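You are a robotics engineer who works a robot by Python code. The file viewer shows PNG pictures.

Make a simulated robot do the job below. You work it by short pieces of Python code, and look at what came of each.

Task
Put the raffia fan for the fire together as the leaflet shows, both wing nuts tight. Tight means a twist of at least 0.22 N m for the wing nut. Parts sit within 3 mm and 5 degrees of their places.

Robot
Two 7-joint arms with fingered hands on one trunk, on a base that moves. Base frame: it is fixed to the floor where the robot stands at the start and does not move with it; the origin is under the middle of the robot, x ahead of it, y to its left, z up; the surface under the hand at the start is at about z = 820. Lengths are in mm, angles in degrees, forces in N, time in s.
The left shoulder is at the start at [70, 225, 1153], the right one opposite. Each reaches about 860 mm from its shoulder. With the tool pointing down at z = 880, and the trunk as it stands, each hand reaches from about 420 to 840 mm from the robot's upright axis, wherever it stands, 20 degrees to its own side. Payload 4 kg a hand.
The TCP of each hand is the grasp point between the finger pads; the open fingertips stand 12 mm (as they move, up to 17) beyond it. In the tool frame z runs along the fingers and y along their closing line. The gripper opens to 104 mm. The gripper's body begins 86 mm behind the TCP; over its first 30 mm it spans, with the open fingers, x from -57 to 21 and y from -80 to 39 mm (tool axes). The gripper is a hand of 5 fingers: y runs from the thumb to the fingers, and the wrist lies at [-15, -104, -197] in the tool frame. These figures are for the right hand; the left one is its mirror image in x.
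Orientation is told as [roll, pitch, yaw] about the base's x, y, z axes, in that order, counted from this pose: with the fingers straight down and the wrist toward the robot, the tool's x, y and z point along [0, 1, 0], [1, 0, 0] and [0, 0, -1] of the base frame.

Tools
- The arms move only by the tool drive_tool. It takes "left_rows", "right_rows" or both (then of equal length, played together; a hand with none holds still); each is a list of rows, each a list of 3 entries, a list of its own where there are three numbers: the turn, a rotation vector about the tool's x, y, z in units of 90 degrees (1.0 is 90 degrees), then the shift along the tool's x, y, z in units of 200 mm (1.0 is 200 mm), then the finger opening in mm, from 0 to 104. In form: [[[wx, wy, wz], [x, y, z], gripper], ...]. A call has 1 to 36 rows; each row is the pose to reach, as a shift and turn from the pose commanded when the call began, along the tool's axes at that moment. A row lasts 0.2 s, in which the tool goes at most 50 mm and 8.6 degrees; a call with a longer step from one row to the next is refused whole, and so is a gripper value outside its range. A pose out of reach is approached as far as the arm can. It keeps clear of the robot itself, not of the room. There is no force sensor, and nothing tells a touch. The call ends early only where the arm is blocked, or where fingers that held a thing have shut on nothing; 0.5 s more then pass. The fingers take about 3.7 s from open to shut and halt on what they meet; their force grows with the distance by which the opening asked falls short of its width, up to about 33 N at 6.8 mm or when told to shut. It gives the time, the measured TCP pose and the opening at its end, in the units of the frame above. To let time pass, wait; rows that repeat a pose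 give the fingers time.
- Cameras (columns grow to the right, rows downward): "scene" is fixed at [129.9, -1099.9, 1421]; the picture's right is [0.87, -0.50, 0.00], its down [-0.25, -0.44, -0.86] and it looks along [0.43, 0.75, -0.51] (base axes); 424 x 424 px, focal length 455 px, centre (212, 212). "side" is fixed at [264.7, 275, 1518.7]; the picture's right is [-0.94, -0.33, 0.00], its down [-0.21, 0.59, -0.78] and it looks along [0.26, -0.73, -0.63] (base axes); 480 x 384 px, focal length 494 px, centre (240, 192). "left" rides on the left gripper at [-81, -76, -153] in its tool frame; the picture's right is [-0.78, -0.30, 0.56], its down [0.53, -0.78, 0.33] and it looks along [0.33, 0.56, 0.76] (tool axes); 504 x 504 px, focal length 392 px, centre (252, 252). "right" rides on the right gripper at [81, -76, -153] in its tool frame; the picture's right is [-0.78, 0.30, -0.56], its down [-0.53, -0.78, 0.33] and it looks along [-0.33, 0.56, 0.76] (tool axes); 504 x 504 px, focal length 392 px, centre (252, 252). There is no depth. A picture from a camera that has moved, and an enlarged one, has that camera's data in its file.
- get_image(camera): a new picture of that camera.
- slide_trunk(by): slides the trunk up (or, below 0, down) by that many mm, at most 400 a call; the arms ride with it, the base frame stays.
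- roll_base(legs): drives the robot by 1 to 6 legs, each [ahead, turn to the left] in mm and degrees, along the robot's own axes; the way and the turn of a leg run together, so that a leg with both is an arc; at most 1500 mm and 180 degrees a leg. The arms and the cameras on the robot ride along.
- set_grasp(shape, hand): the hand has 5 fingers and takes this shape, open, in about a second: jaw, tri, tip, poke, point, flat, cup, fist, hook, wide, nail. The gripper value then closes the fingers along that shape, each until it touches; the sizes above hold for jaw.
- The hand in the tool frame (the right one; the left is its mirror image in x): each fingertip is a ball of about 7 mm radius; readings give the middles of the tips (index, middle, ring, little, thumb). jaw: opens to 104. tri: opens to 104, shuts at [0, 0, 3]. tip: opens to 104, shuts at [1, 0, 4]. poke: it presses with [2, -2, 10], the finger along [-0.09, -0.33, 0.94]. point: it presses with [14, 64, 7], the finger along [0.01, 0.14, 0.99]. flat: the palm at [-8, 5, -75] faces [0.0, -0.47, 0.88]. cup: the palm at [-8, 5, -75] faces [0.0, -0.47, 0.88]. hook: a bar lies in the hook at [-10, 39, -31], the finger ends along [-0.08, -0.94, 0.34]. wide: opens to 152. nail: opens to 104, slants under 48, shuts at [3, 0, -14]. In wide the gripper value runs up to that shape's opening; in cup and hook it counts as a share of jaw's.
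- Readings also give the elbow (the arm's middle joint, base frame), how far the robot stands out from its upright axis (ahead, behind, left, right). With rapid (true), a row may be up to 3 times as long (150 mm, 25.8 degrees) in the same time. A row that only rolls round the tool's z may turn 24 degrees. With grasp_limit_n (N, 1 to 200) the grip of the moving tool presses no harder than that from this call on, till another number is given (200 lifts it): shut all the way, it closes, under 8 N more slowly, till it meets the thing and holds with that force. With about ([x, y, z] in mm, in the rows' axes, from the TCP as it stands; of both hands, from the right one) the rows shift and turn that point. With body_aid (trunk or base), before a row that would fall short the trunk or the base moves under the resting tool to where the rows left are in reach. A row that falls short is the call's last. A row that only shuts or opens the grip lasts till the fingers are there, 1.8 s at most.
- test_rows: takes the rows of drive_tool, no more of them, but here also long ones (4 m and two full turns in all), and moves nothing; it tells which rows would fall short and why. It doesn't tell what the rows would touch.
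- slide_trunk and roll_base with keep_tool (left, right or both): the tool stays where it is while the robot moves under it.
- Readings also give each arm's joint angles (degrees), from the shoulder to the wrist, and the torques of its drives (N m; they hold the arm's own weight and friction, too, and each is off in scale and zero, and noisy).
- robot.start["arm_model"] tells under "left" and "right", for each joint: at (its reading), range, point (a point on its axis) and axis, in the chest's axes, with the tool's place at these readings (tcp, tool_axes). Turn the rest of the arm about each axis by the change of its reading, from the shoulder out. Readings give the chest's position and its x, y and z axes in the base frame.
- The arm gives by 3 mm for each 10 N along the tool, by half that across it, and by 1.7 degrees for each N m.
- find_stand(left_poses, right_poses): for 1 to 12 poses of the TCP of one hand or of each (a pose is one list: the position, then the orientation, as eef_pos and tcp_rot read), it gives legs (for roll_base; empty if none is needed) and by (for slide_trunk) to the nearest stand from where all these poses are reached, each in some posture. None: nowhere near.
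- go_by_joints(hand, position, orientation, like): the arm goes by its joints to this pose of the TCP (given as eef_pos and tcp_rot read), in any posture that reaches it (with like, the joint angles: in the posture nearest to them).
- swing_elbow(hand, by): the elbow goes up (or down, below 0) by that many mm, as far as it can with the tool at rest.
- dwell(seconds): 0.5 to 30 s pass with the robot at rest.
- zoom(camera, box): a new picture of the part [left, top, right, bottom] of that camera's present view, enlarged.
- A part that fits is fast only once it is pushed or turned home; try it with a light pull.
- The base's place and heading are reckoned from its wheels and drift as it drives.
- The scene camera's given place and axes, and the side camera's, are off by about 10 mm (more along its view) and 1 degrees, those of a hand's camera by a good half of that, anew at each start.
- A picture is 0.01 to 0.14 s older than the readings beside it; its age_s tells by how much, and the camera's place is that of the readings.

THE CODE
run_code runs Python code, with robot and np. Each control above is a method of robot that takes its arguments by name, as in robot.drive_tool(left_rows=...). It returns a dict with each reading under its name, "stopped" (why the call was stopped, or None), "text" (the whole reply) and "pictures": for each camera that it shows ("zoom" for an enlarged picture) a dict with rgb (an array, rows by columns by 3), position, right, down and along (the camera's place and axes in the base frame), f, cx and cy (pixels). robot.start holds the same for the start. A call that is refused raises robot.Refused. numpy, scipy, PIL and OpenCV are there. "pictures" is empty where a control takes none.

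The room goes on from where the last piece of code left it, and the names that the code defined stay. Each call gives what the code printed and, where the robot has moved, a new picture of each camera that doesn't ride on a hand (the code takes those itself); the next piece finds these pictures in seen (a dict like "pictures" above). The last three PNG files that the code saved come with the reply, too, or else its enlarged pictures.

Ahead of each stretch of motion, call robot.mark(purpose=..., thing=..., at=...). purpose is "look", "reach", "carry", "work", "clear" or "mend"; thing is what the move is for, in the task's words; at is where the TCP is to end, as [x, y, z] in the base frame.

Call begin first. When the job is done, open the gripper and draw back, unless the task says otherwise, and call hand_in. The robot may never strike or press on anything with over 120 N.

Request:
begin()

```text
The code runs in /workdir/runs/start0.
t: 0.0
left_eef_pos: [601.6, -104.0, 1146.9]
left_tcp_rot: [-0.1, 0.0, 0.0]
left_finger_gap: 103.7
left_shape: jaw
left_fingertips: [[-6.1, 58.0, 2.0], [11.1, 60.0, 4.1], [28.4, 60.3, 0.9], [43.0, 57.3, -19.1], [-0.3, -58.9, 2.0]]
left_joint angles: [85.7, -16.2, -39.8, 64.2, 21.3, -110.5, 46.1]
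left_joint torques: [16.5, 0.48, 3.45, 3.99, -0.65, 0.7, 0.04]
left_elbow: [382.6, 120.0, 1145.2]
right_eef_pos: [341.5, -388.5, 1098.7]
right_tcp_rot: [0.0, -0.1, 0.0]
right_finger_gap: 103.6
right_shape: jaw
right_fingertips: [[6.3, 57.8, 3.0], [-11.1, 58.3, 4.2], [-28.2, 58.7, 0.4], [-43.4, 56.5, -19.8], [-0.1, -59.2, 1.4]]
right_joint angles: [4.1, 70.9, 45.8, 134.8, 86.3, -109.1, 31.9]
right_joint torques: [4.39, 11.41, 4.35, -0.89, -0.4, 0.67, -0.04]
right_elbow: [92.0, -545.4, 1059.8]
trunk travel left (down, up): [-648.0, 292.0]
robot x, y, heading: [1.7, 0.7, 0.1]
stands out: [678.0, 270.0, 308.0, 616.0]
chest position: [0.7, -0.2, 1153.2]
chest axes: [[1.0, 0.0, -0.0002], [0.0, 1.0, 0.0002], [0.0002, -0.0002, 1.0]]
at 0 s; pictures: scene, side
```

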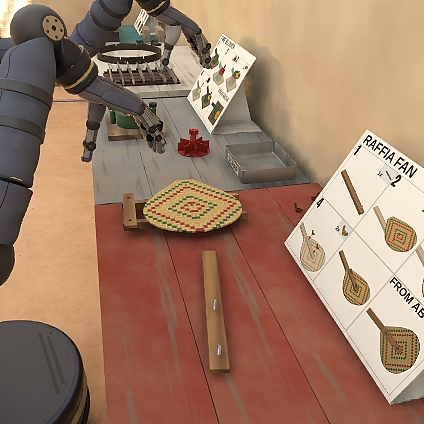

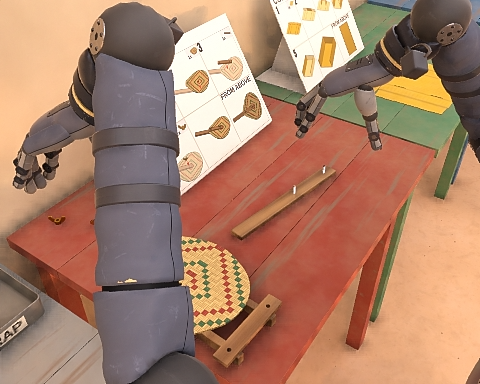

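```python
from PIL import Image
import json
print(robot.start.keys())
print(json.dumps(robot.start['arm_model'],default=str))
def sv(p,name,s=1):
    im=Image.fromarray(p['rgb'])
    if s!=1: im=im.resize((int(im.width*s),int(im.height*s)),Image.LANCZOS)
    im.save(name)
z=robot.zoom(camera='scene',box=[274,120,424,270]); print(z['text']); p=z['pictures']['zoom']; print({k:(v if k!='rgb' else v.shape) for k,v in p.items()}); sv(p,'a.png',2)
z=robot.zoom(camera='scene',box=[274,250,424,400]); p=z['pictures']['zoom']; sv(p,'b.png',2)
z=robot.zoom(camera='side',box=[150,10,330,190]); p=z['pictures']['zoom']; sv(p,'c.png',2)
```

```text
dict_keys(['stopped', 'text', 't', 'left_eef_pos', 'left_tcp_rot', 'left_finger_gap', 'left_shape', 'left_fingertips', 'left_joint angles', 'left_joint torques', 'left_elbow', 'right_eef_pos', 'right_tcp_rot', 'right_finger_gap', 'right_shape', 'right_fingertips', 'right_joint angles', 'right_joint torques', 'right_elbow', 'trunk travel left (down, up)', 'robot x, y, heading', 'stands out', 'chest position', 'chest axes', 'pictures', 'arm_model'])
{"left": {"at": [85.74, -16.2, -39.84, 64.19, 21.3, -110.51, 46.14], "range": [[-66.0, 170.0], [-23.0, 147.0], [-147.0, 147.0], [2.0, 144.0], [-164.0, 164.0], [-115.0, 115.0], [-172.0, 172.0]], "point": [[69.8, 155.3, 0.0], [69.8, 225.3, 0.0], [164.6, 197.7, -7.0], [383.4, 120.9, -7.9], [432.3, 54.3, 50.6], [497.2, -88.0, 191.9], [530.3, -88.0, 148.0]], "axis": [[0.0, -1.0, 0.0002], [0.0741, 0.0002, 0.9972], [-0.9577, 0.2789, 0.0711], [-0.2611, -0.7375, -0.6228], [-0.3079, 0.6751, -0.6704], [-0.5755, -0.6932, -0.4338], [-0.6017, -0.0002, 0.7987]], "slides": [false, false, false, false, false, false, false], "tcp": [601.6, -103.0, -5.4], "tool_axes": [[-0.0005, 1.0, -0.0001], [1.0, 0.0005, -0.0001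], [-0.0001, -0.0001, -1.0]]}, "right": {"at": [4.05, 70.94, 45.82, 134.79, 86.31, -109.13, 31.93], "range": [[-66.0, 170.0], [-23.0, 147.0], [-147.0, 147.0], [2.0, 144.0], [-164.0, 164.0], [-115.0, 115.0], [-172.0, 172.0]], "point": [[69.8, -154.7, 0.1], [69.8, -224.7, 0.1], [72.1, -318.3, -32.1], [90.4, -541.3, -92.8], [143.8, -508.5, -13.3], [237.2, -403.1, 143.6], [270.3, -403.1, 99.6]], "axis": [[0.0, -1.0, 0.0002], [-0.9975, 0.0, -0.0709], [0.0231, -0.9453, -0.3255], [-0.762, -0.2274, 0.6063], [0.443, 0.4999, 0.7442], [0.4224, -0.8486, 0.3186], [0.602, -0.0001, -0.7985]], "slides": [false, false, false, false, false, false, false], "tcp": [341.7, -388.1, -53.7], "tool_axes": [[0.0, 1.0, -0.0002], [1.0, 0.0, 0.0002], [0.0002, -0.0002, -1.0]]}}
2.83 times; it has an f, cx and cy of its own
{'position': array([  129.9, -1099.9,  1421. ]), 'right': array([ 0.8657, -0.5005,  0.    ]), 'down': array([-0.2548, -0.4407, -0.8607]), 'along': array([ 0.4308,  0.7452, -0.509 ]), 'f': 1286.1, 'cx': -175.3, 'cy': 260.1, 'age_s': 0.073, 'rgb': (424, 424, 3)}
at 0 s; pictures: a.png, b.png, c.png
```

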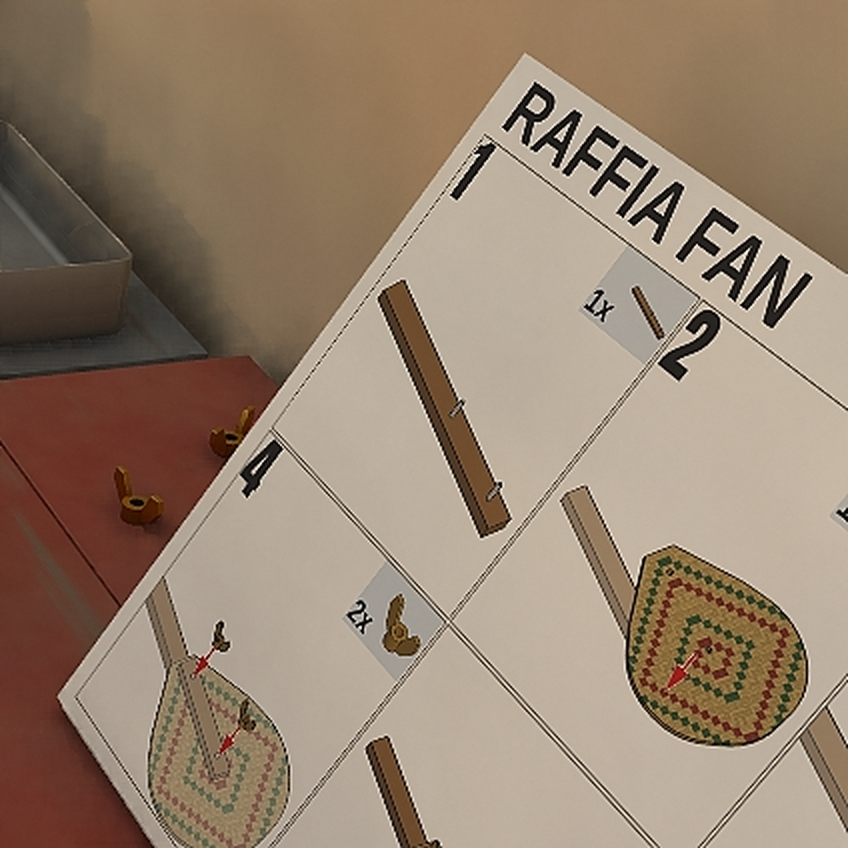

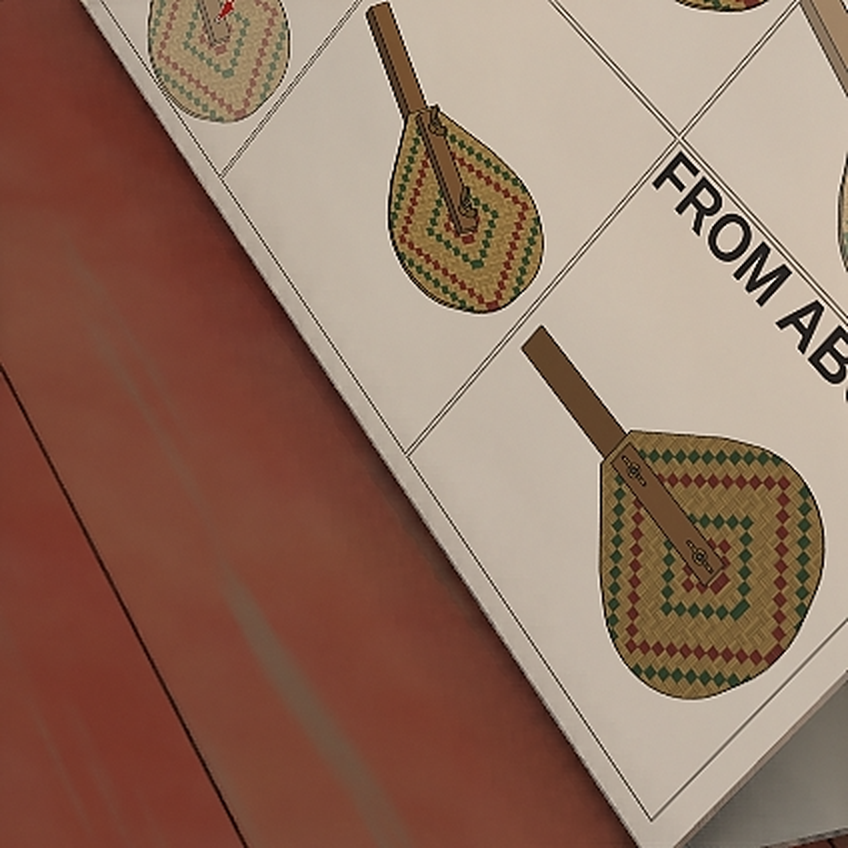

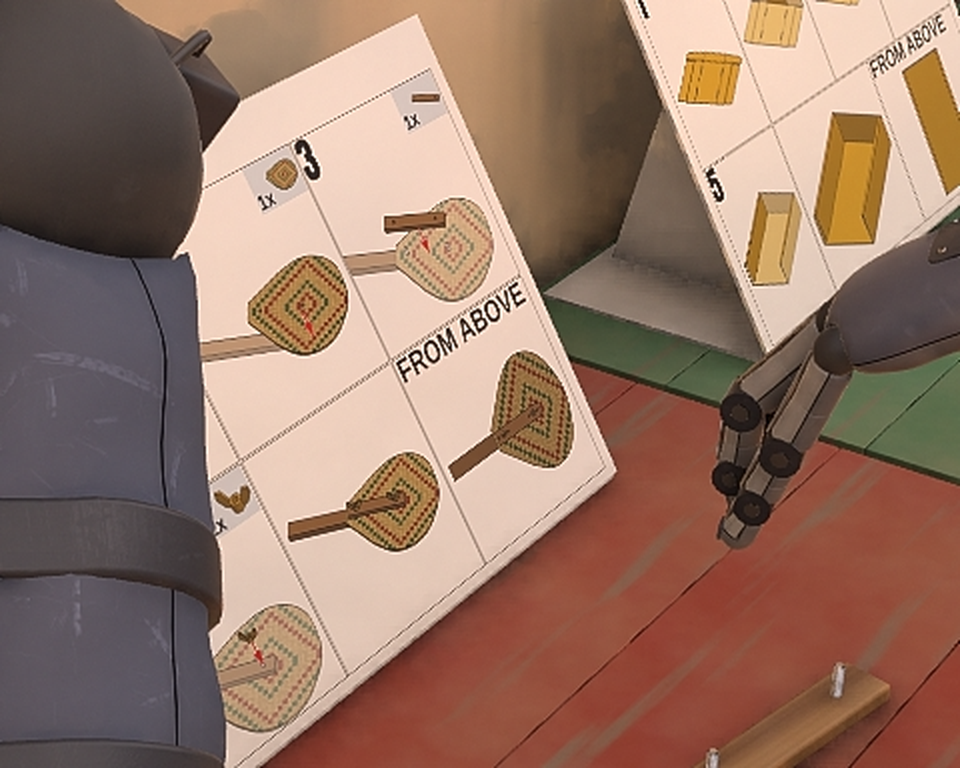

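```python
Z={}
def zm(cam,box,name,s=2):
    p=robot.zoom(camera=cam,box=box)['pictures']['zoom']; Z[name]=p; sv(p,name+'.png',s); return p
zm('scene',[115,140,255,280],'a')
zm('side',[160,225,300,375],'b')
zm('side',[220,145,350,255],'c')
for k in 'abc': print({kk:(v if kk!='rgb' else v.shape) for kk,v in Z[k].items()})
```

```text
{'position': array([  129.9, -1099.9,  1421. ]), 'right': array([ 0.8657, -0.5005,  0.    ]), 'down': array([-0.2548, -0.4407, -0.8607]), 'along': array([ 0.4308,  0.7452, -0.509 ]), 'f': 1377.9, 'cx': 293.8, 'cy': 218.1, 'age_s': 0.073, 'rgb': (424, 424, 3)}
{'position': array([ 264.7,  275. , 1518.7]), 'right': array([-0.9436, -0.3311,  0.    ]), 'down': array([-0.2081,  0.593 , -0.7779]), 'along': array([ 0.2575, -0.734 , -0.6284]), 'f': 1264.0, 'cx': 265.6, 'cy': -84.5, 'age_s': 0.085, 'rgb': (384, 480, 3)}
{'position': array([ 264.7,  275. , 1518.7]), 'right': array([-0.9436, -0.3311,  0.    ]), 'down': array([-0.2081,  0.593 , -0.7779]), 'along': array([ 0.2575, -0.734 , -0.6284]), 'f': 1723.7, 'cx': 82.9, 'cy': 164.1, 'age_s': 0.085, 'rgb': (384, 480, 3)}
at 0 s; pictures: a.png, b.png, c.png
```

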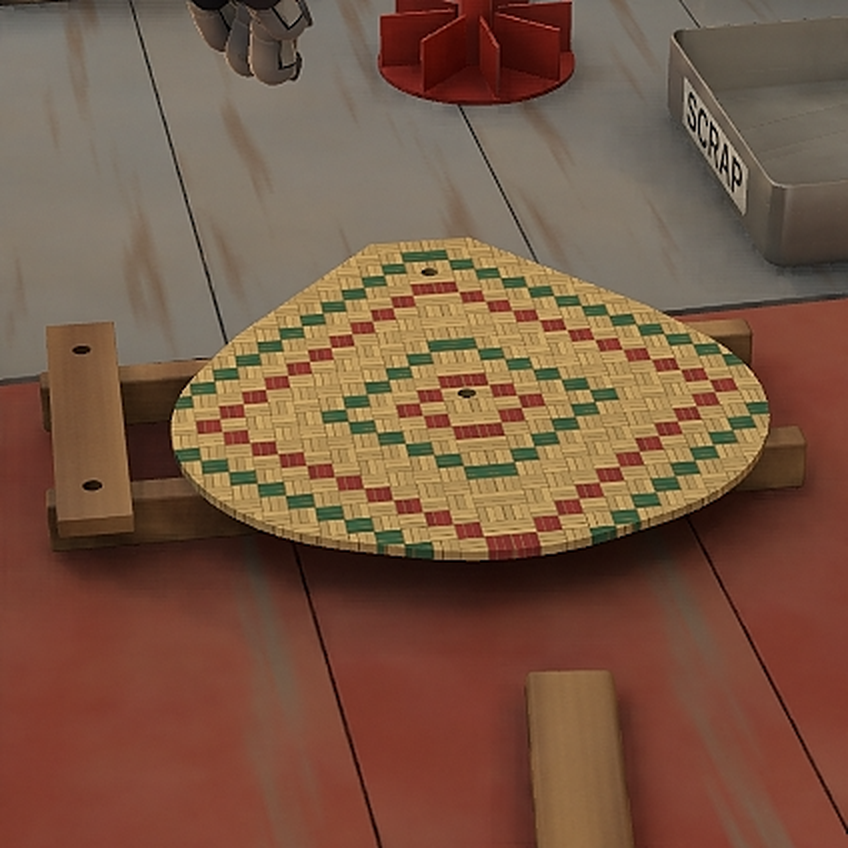

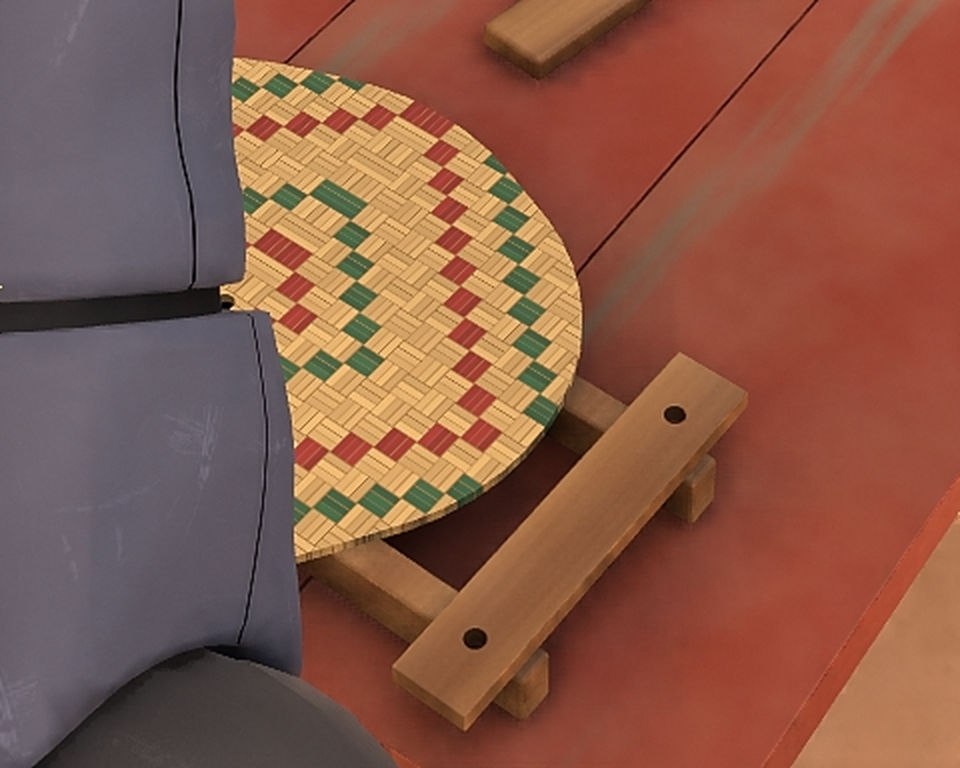

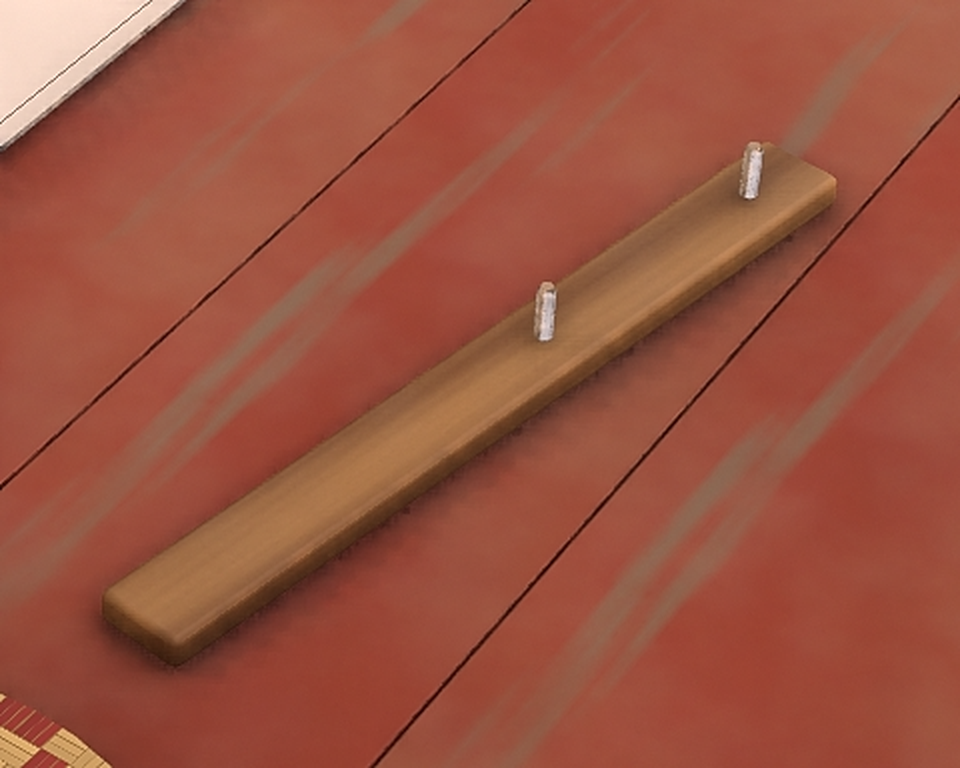

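```python
def gi(cam,name=None,s=2):
    p=robot.get_image(camera=cam)['pictures'][cam]
    name=name or cam
    Z[name]=p; sv(p,name+'.png',s); return p
gi('left','l0');gi('right','r0')
zm('scene',[150,240,290,380],'d')
```

```text
at 0 s; pictures: l0.png, r0.png, d.png
```

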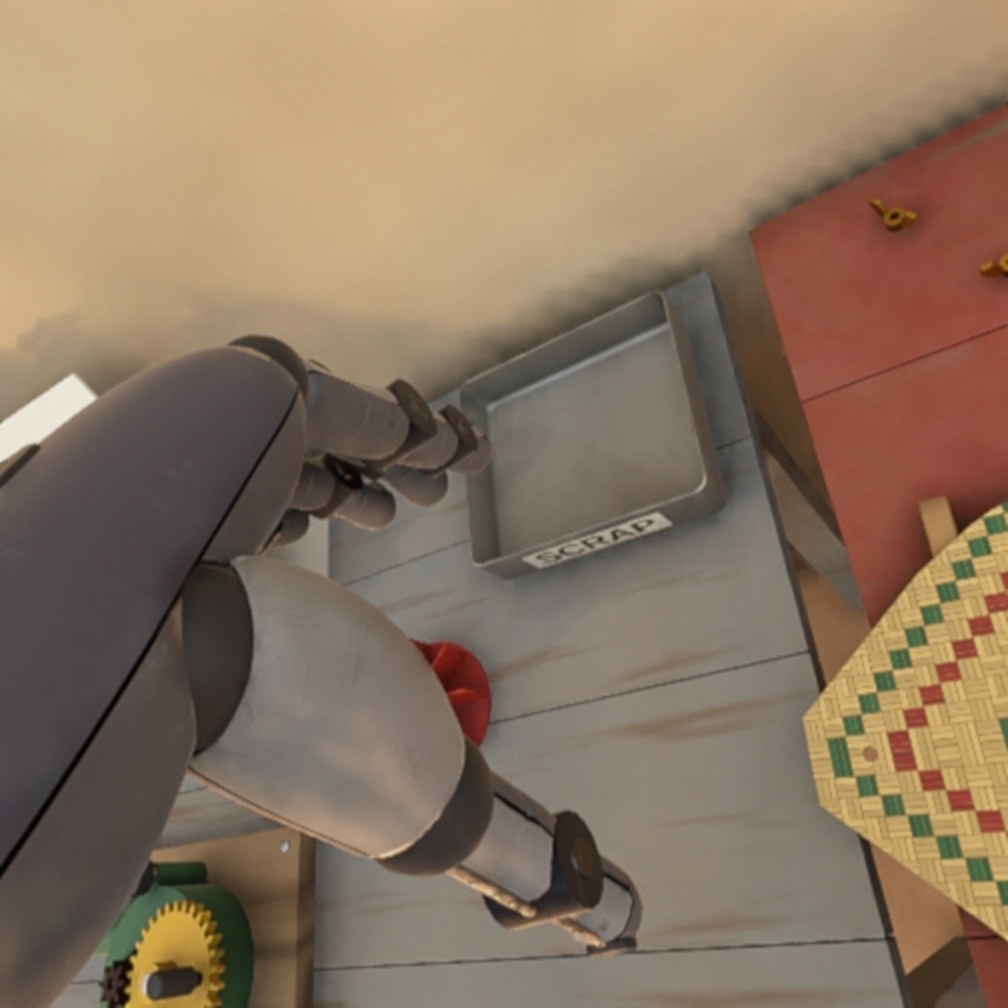

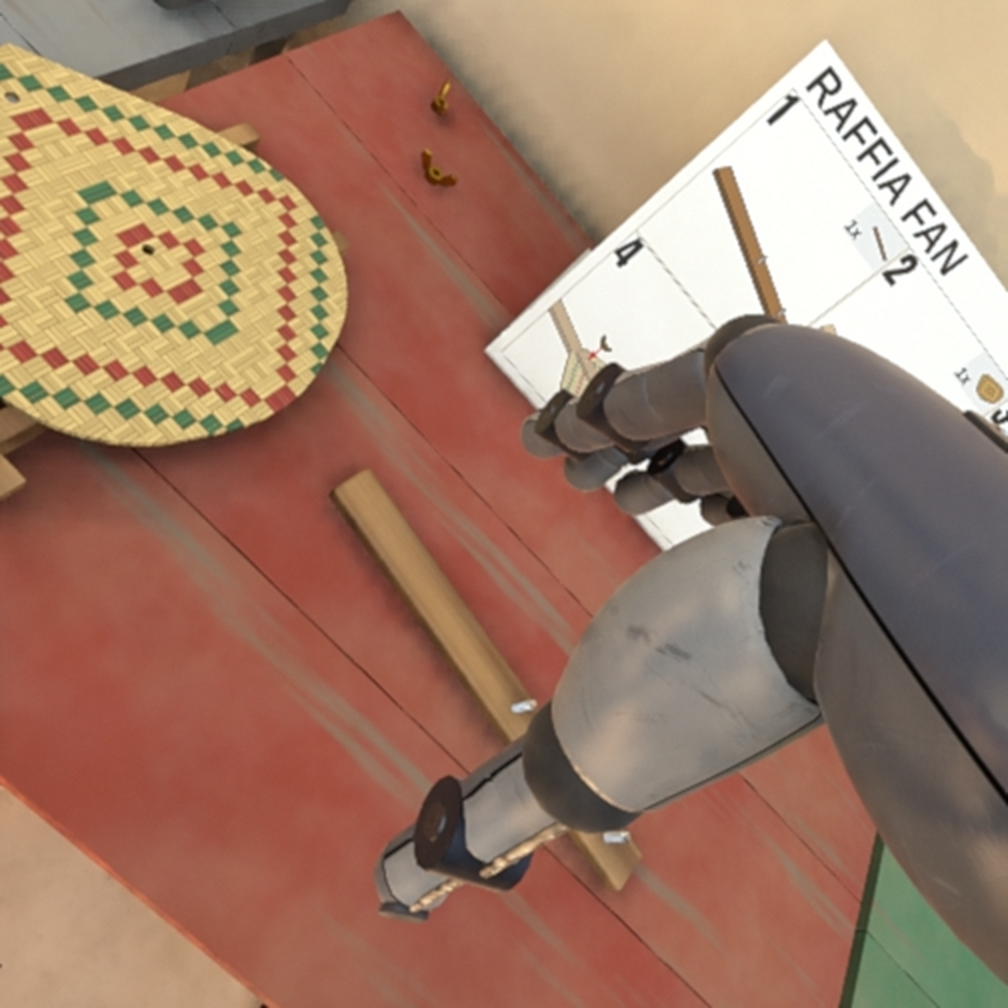

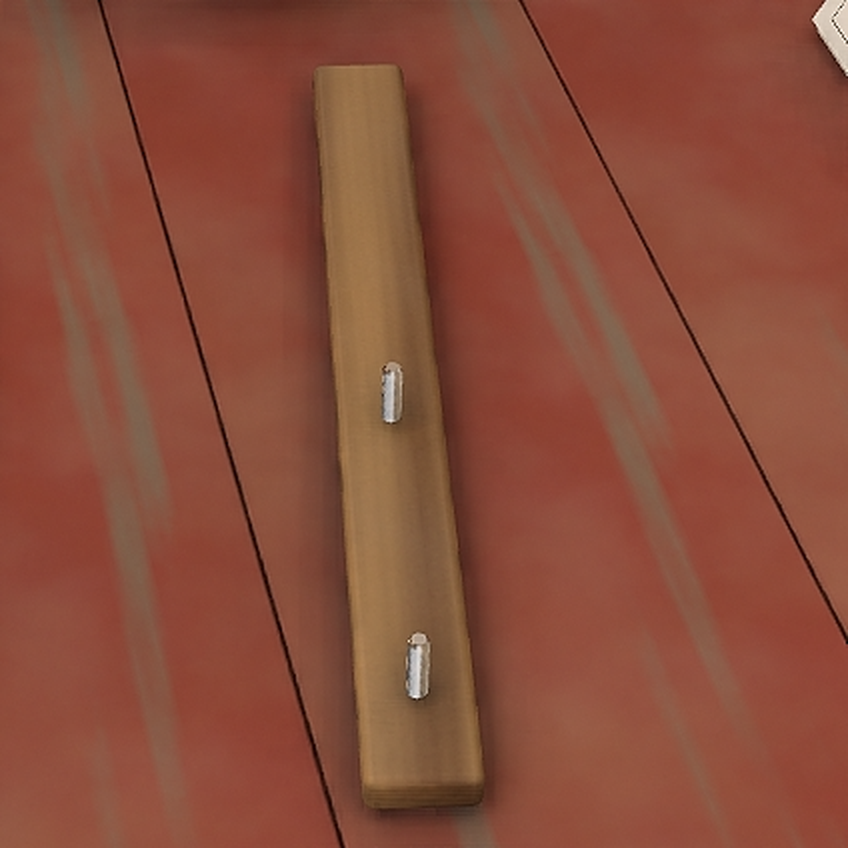

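```python
def ray(p,u,v,s=2):
    u/=s; v/=s
    d=np.array(p['along'])+np.array(p['right'])*(u-p['cx'])/p['f']+np.array(p['down'])*(v-p['cy'])/p['f']
    return np.array(p['position'],float),d/np.linalg.norm(d)
def onz(p,u,v,z,s=2):
    o,d=ray(p,u,v,s); return o+d*(z-o[2])/d[2]
def tri(obs):
    A=np.zeros((3,3));b=np.zeros(3);rs=[]
    for ob in obs:
        p=Z[ob[0]] if isinstance(ob[0],str) else ob[0]
        o,d=ray(p,*ob[1:]);rs.append((o,d));M=np.eye(3)-np.outer(d,d);A+=M;b+=M@o
    x=np.linalg.solve(A,b)
    return np.round(x,1),[round(float(np.linalg.norm(np.cross(x-o,d))),1) for o,d in rs]
def proj(p,X,s=2):
    d=np.array(X,float)-np.array(p['position'])
    z=d@np.array(p['along'])
    return np.array([ (p['cx']+p['f']*(d@np.array(p['right']))/z)*s,(p['cy']+p['f']*(d@np.array(p['down']))/z)*s])
np.set_printoptions(precision=2,suppress=True,linewidth=160)
print('stud1 top',tri([('d',392,367),('c',546,286),('r0',513,709)]))
print('stud1 base',tri([('d',392,418),('c',544,336),('r0',533,705)]))
print('stud2 top',tri([('d',419,638),('c',754,146),('r0',607,837)]))
print('stud2 base',tri([('d',417,694),('c',749,194),('r0',626,836)]))
print('slat holeA',tri([('a',81,349),('b',475,638)]))
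print('slat holeB',tri([('a',92,485),('b',675,414)]))
print('blade hole neck',tri([('a',429,271),('r0',12,96),('l0',870,754)]))
print('blade hole mid',tri([('a',467,393),('r0',148,249),('b',226,302)]))
zm('scene',[280,185,330,235],'e')
zm('right',[190,25,260,105],'f')
zm('left',[420,80,504,164],'g')
```

```text
stud1 top (array([ 439.8, -548.4,  854.7]), [13.1, 11.3, 12.5])
stud1 base (array([ 442.5, -556.4,  840.7]), [6.8, 12.2, 6.0])
stud2 top (array([ 395.6, -642.6,  852.2]), [10.8, 13.4, 12.9])
stud2 base (array([ 396.6, -651.5,  839.4]), [4.9, 11.4, 6.8])
slat holeA (array([ 435.9, -128.3,  867.9]), [13.5, 13.5])
slat holeB (array([ 403. , -227.3,  865.7]), [12.3, 12.3])
blade hole neck (array([ 596.8, -129.9,  863.5]), [13.1, 8.4, 5.2])
blade hole mid (array([ 562.1, -226.8,  858.3]), [15.3, 4.3, 12.3])
at 0 s; pictures: e.png, f.png, g.png
```

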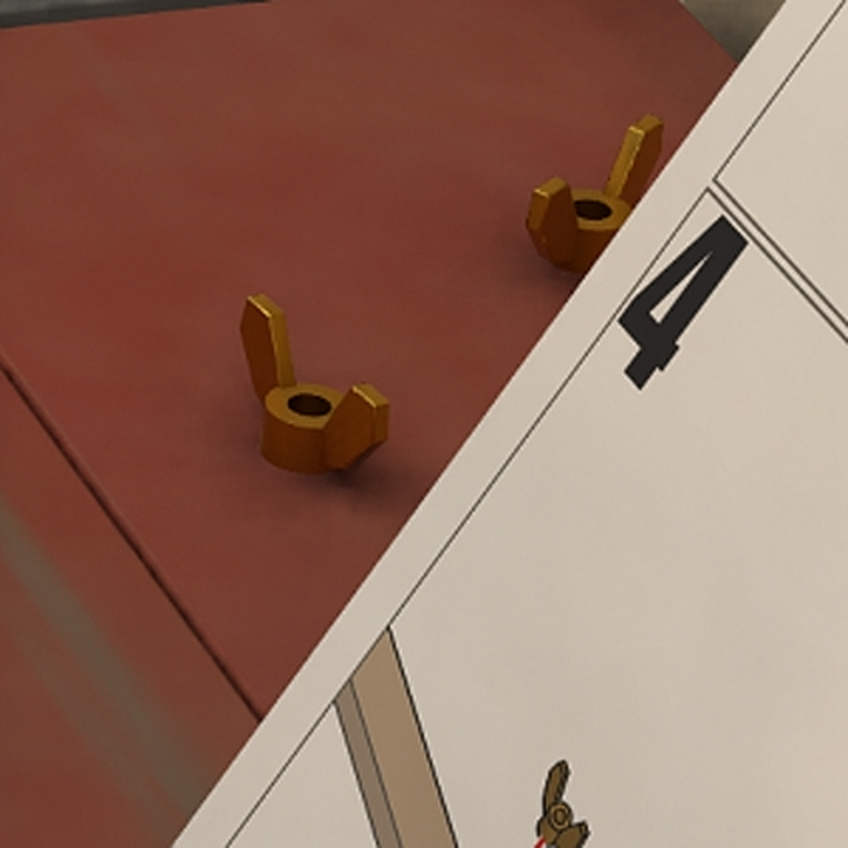

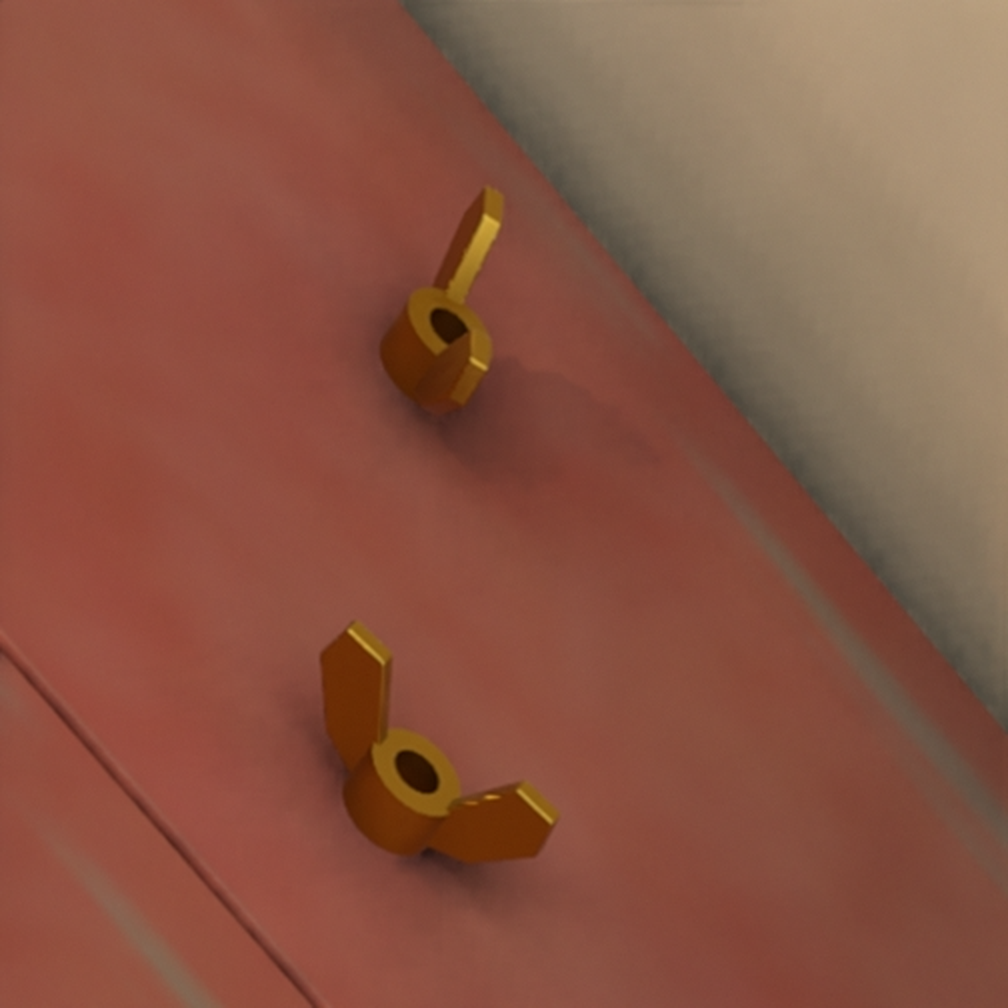

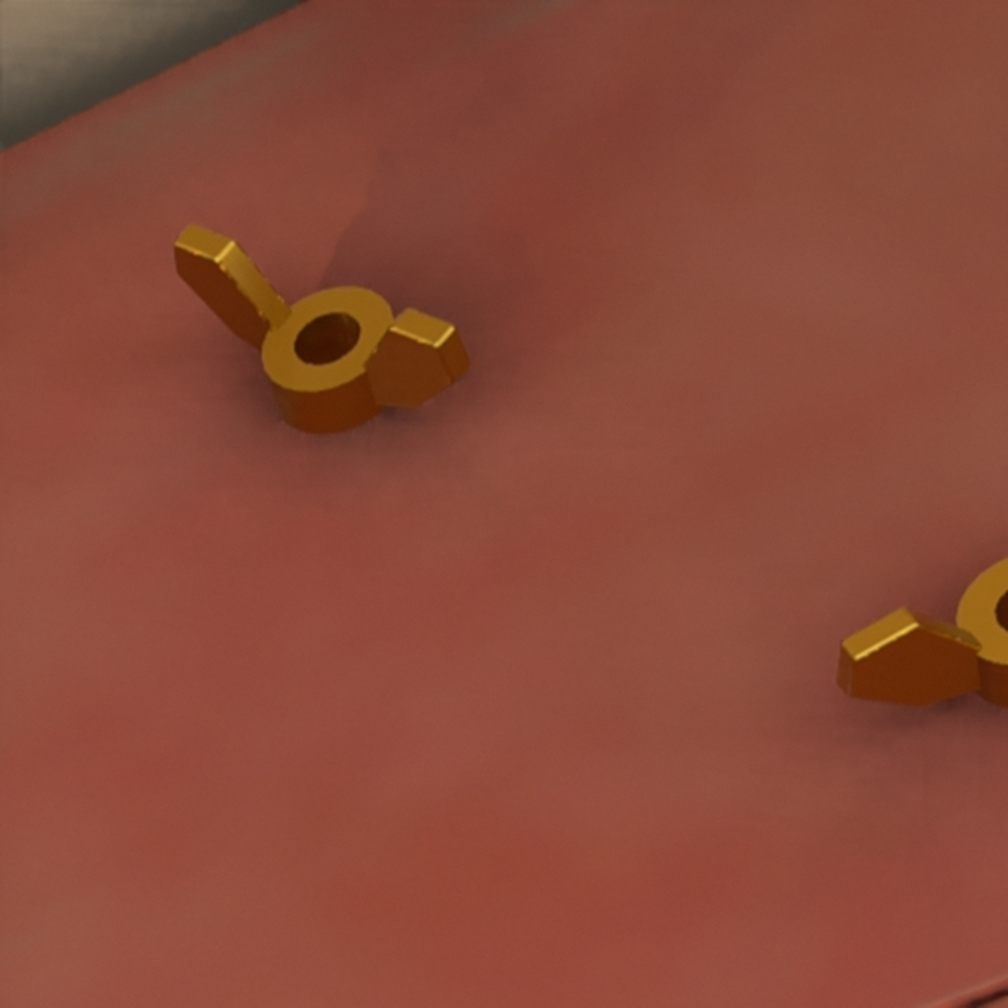

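```python
import time
SZ={'scene':(424,424),'side':(480,384),'left':(504,504),'right':(504,504)}
def mosaic(cam,n=4):
    W,H=SZ[cam]; big=np.zeros((H*n,W*n,3),np.uint8); p0=None
    for i in range(n):
        for j in range(n):
            p=robot.zoom(camera=cam,box=[j*W/n,i*H/n,(j+1)*W/n,(i+1)*H/n])['pictures']['zoom']
            big[i*H:(i+1)*H,j*W:(j+1)*W]=p['rgb']
            if p0 is None: p0=dict(p)
            else:
                if abs(p['cx']+j*W-p0['cx'])>0.3 or abs(p['cy']+i*H-p0['cy'])>0.3: print('off',cam,i,j,p['cx'],p['cy'],p['f'])
    p0['rgb']=big; p0['cam']=cam
    return p0
t0=time.time()
M={}
for c in SZ:
    M[c+'0']=mosaic(c); print(c,time.time()-t0,M[c+'0']['f'],M[c+'0']['cx'],M[c+'0']['cy'],M[c+'0']['position'])
sv(M['scene0'],'m1.png');sv(M['side0'],'m2.png');sv(M['right0'],'m3.png')
```

```text
scene 7.89708399772644 1819.9 848.0 848.0 [  129.9 -1099.9  1421. ]
side 14.940673351287842 1975.0 960.0 768.0 [ 264.7  275.  1518.7]
left 23.411596059799194 1568.6 1008.0 1008.0 [ 526.3 -185.6 1299.8]
right 31.234386205673218 1568.6 1008.0 1008.0 [ 265.7 -306.7 1251.3]
at 0 s; pictures: m1.png, m2.png
```

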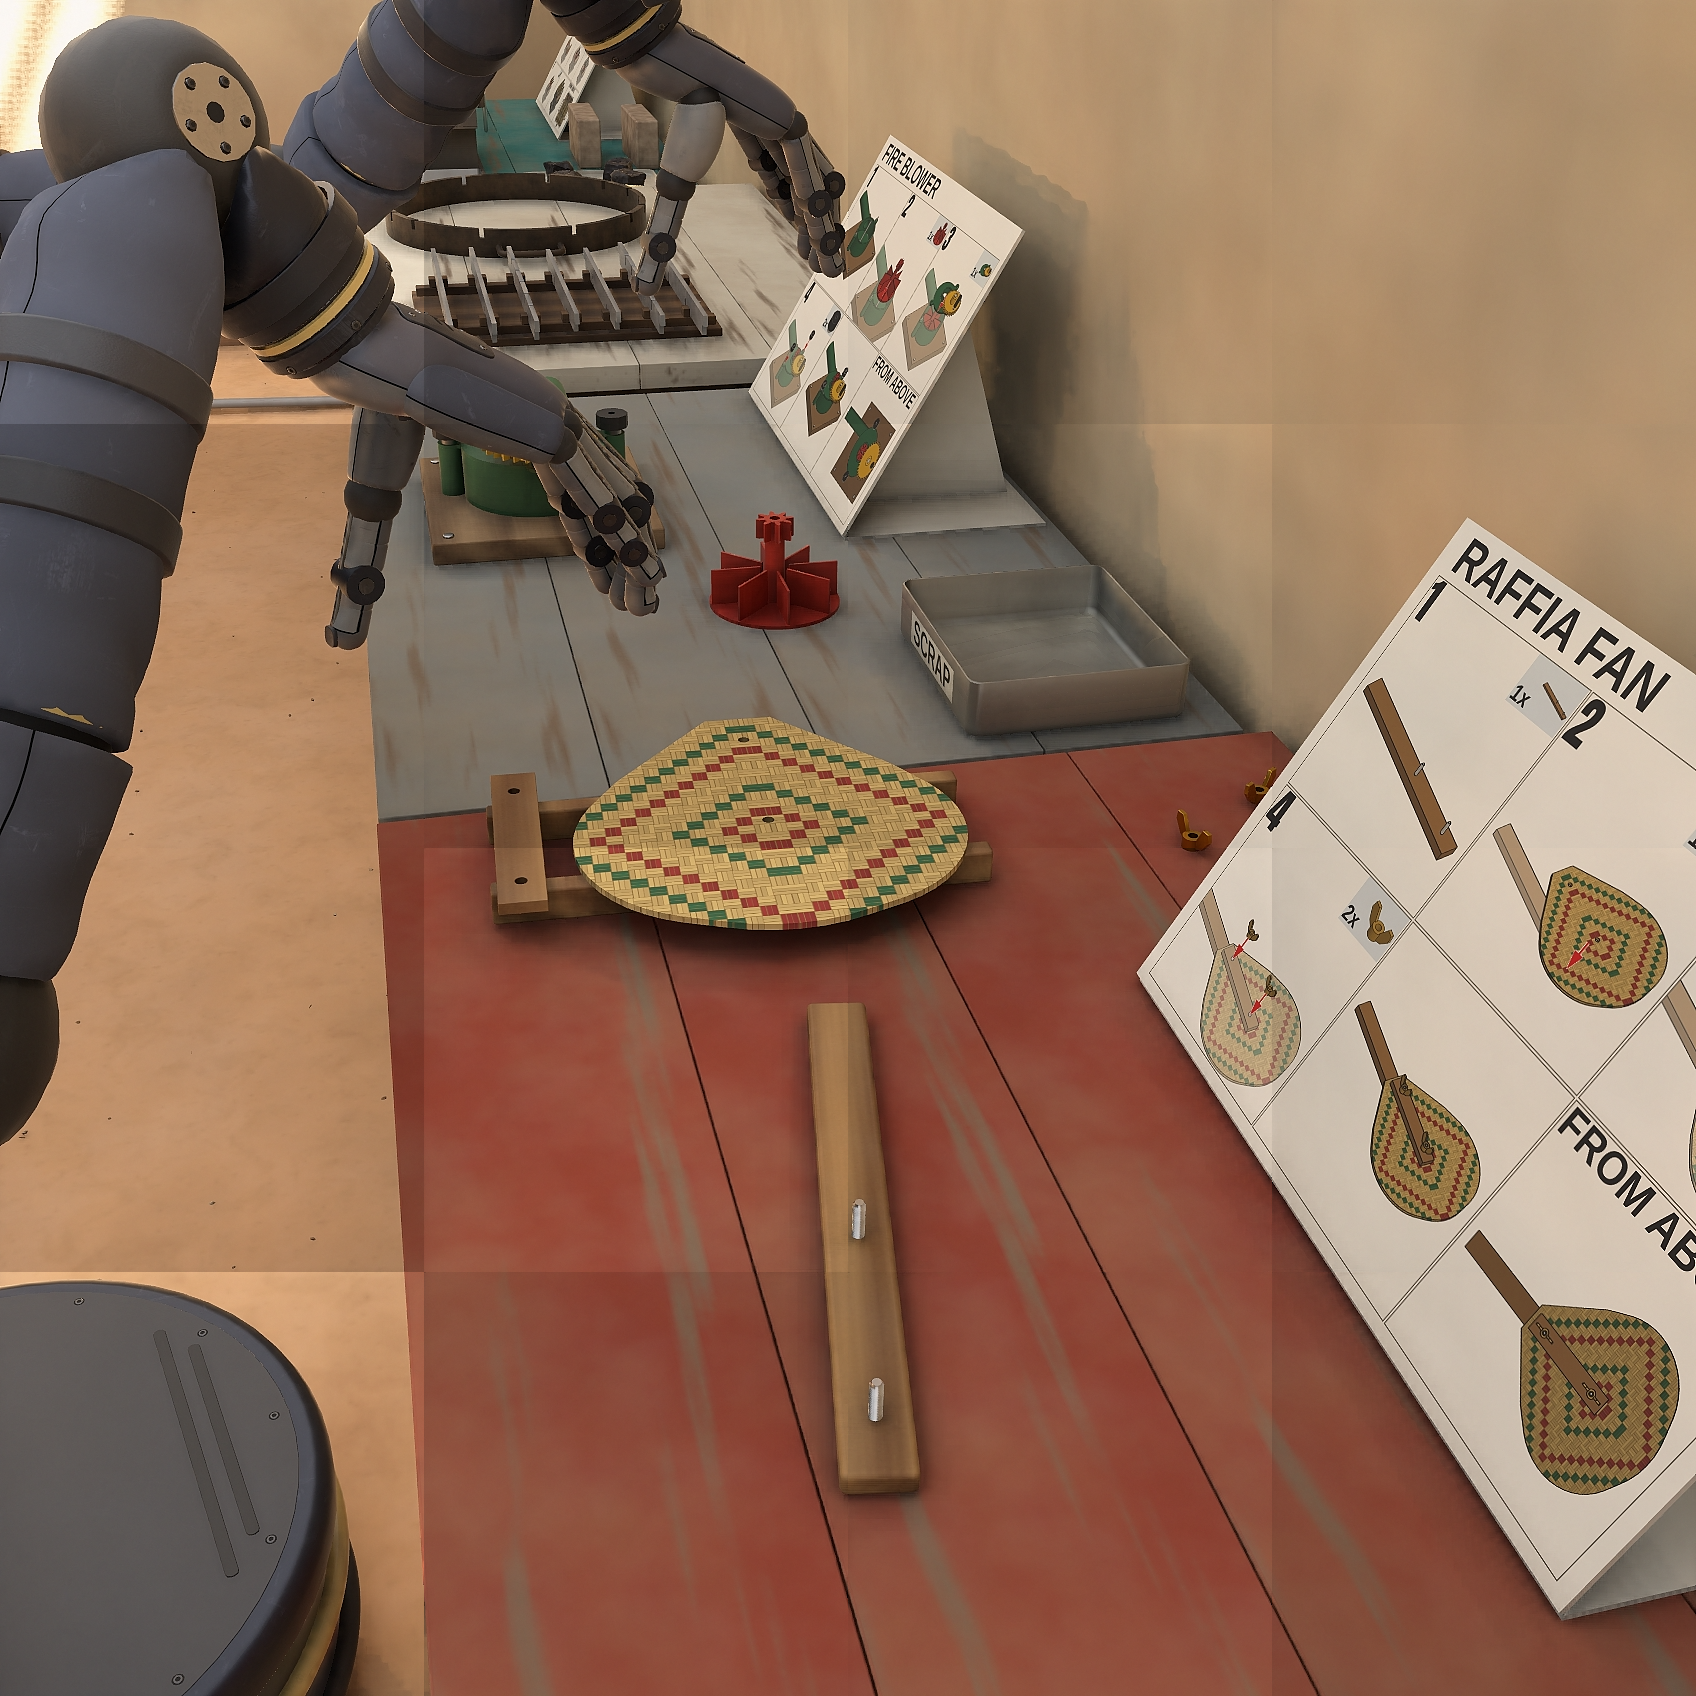

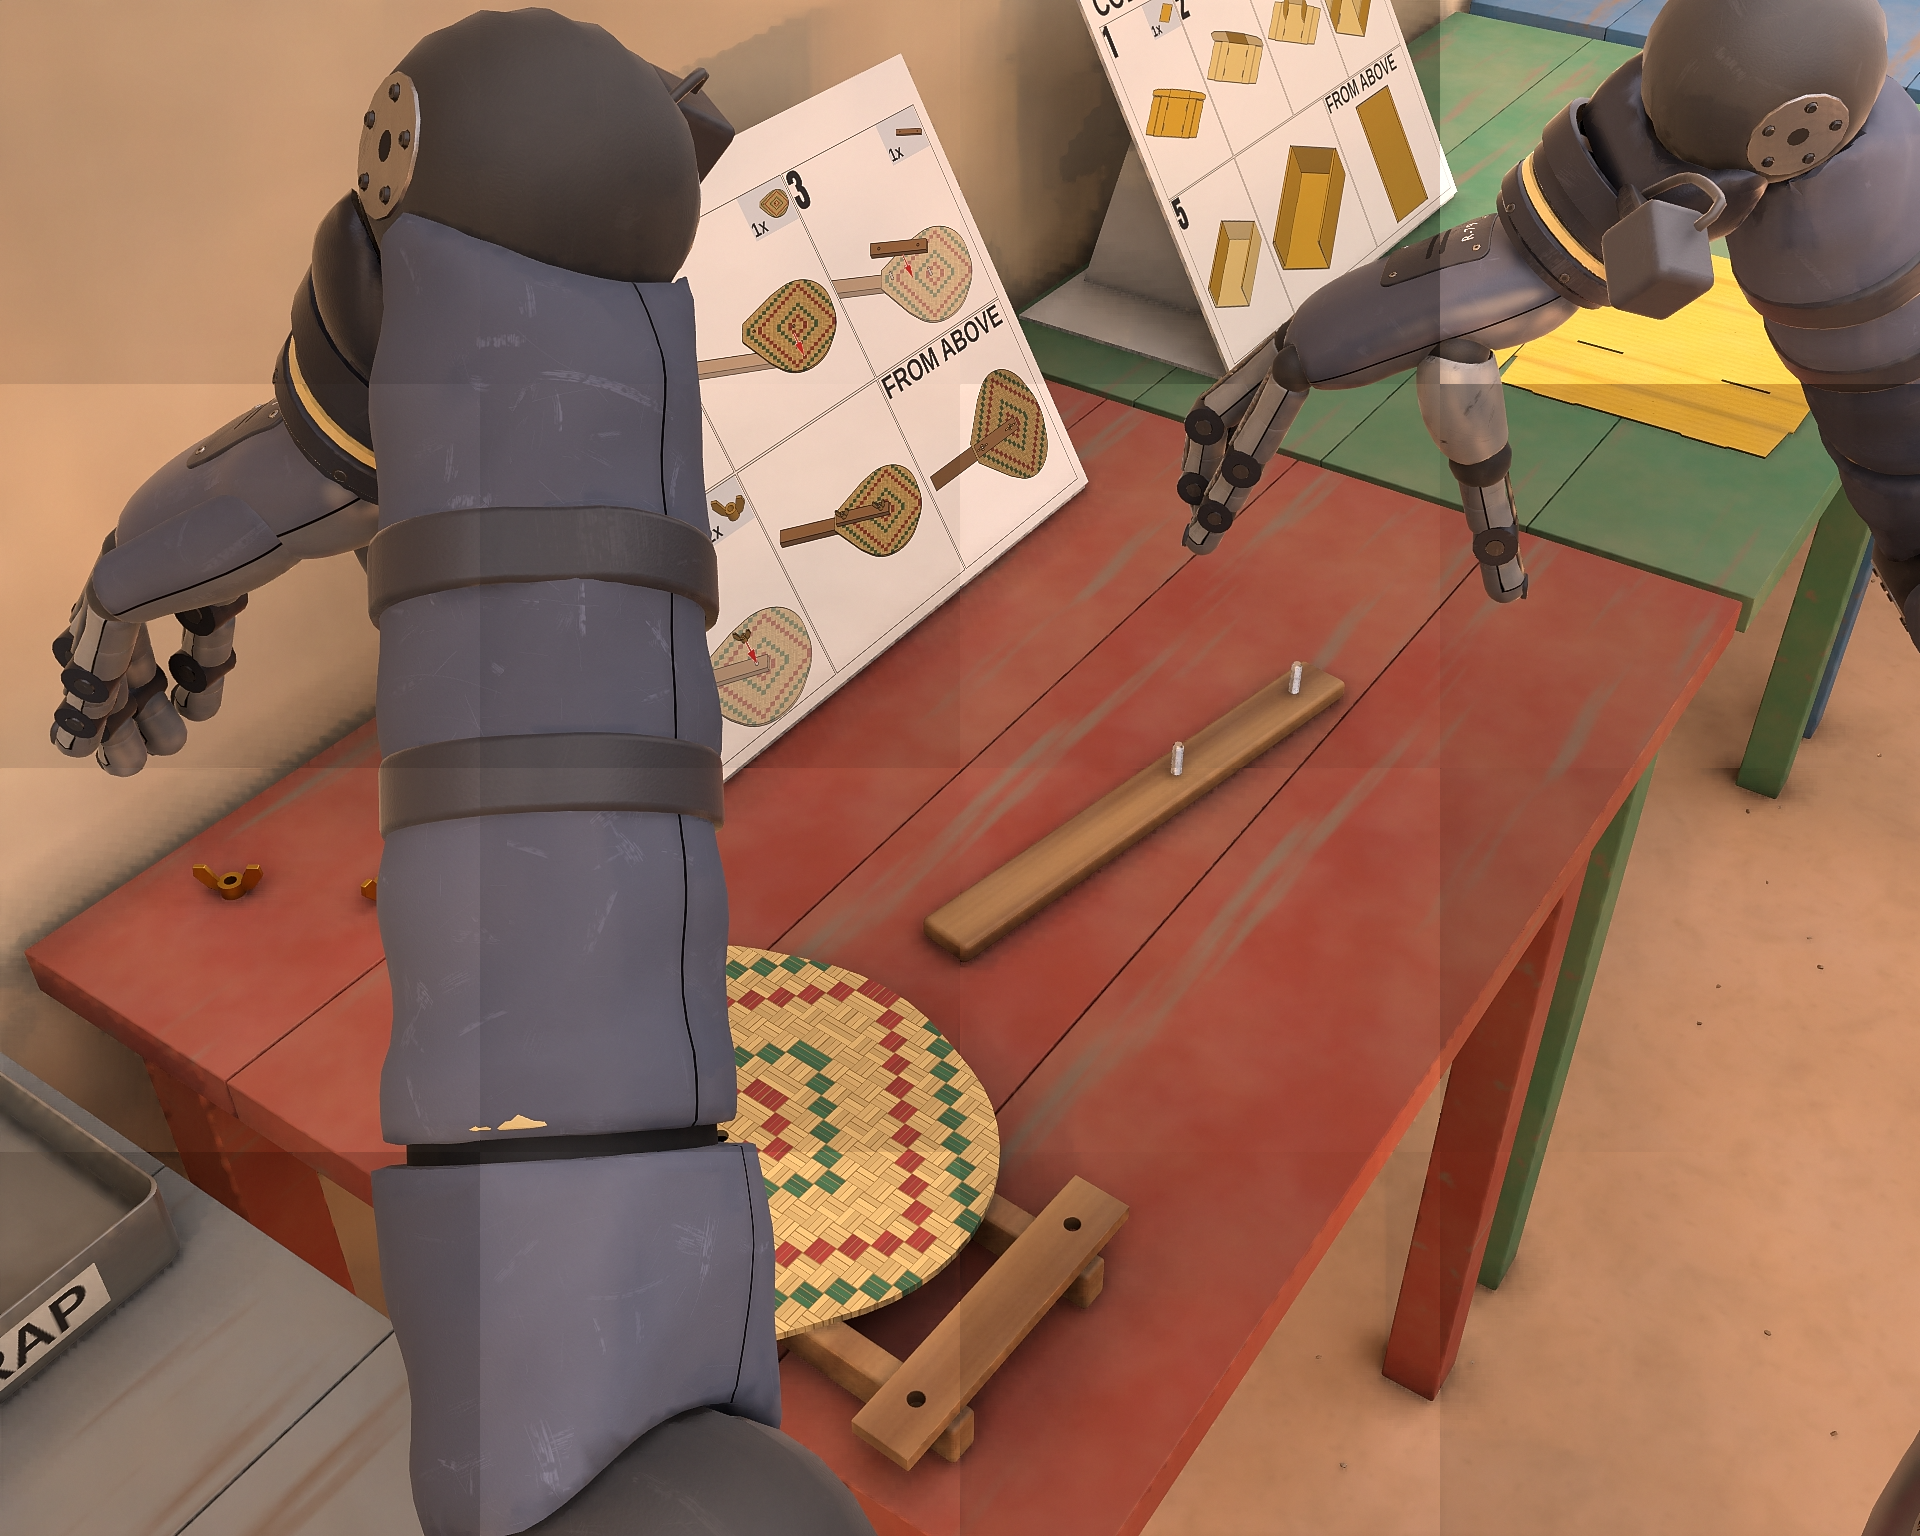

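```python
import os,pickle
print(os.getcwd())
Image.fromarray(M['right0']['rgb']).save('mr.jpg',quality=90)
Image.fromarray(M['left0']['rgb']).save('ml.jpg',quality=90)
```

```text
/workdir/runs/start0
at 0 s; pictures: none, as the robot has not moved
```

View /workdir/runs/start0/mr.jpg

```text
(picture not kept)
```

View /workdir/runs/start0/ml.jpg

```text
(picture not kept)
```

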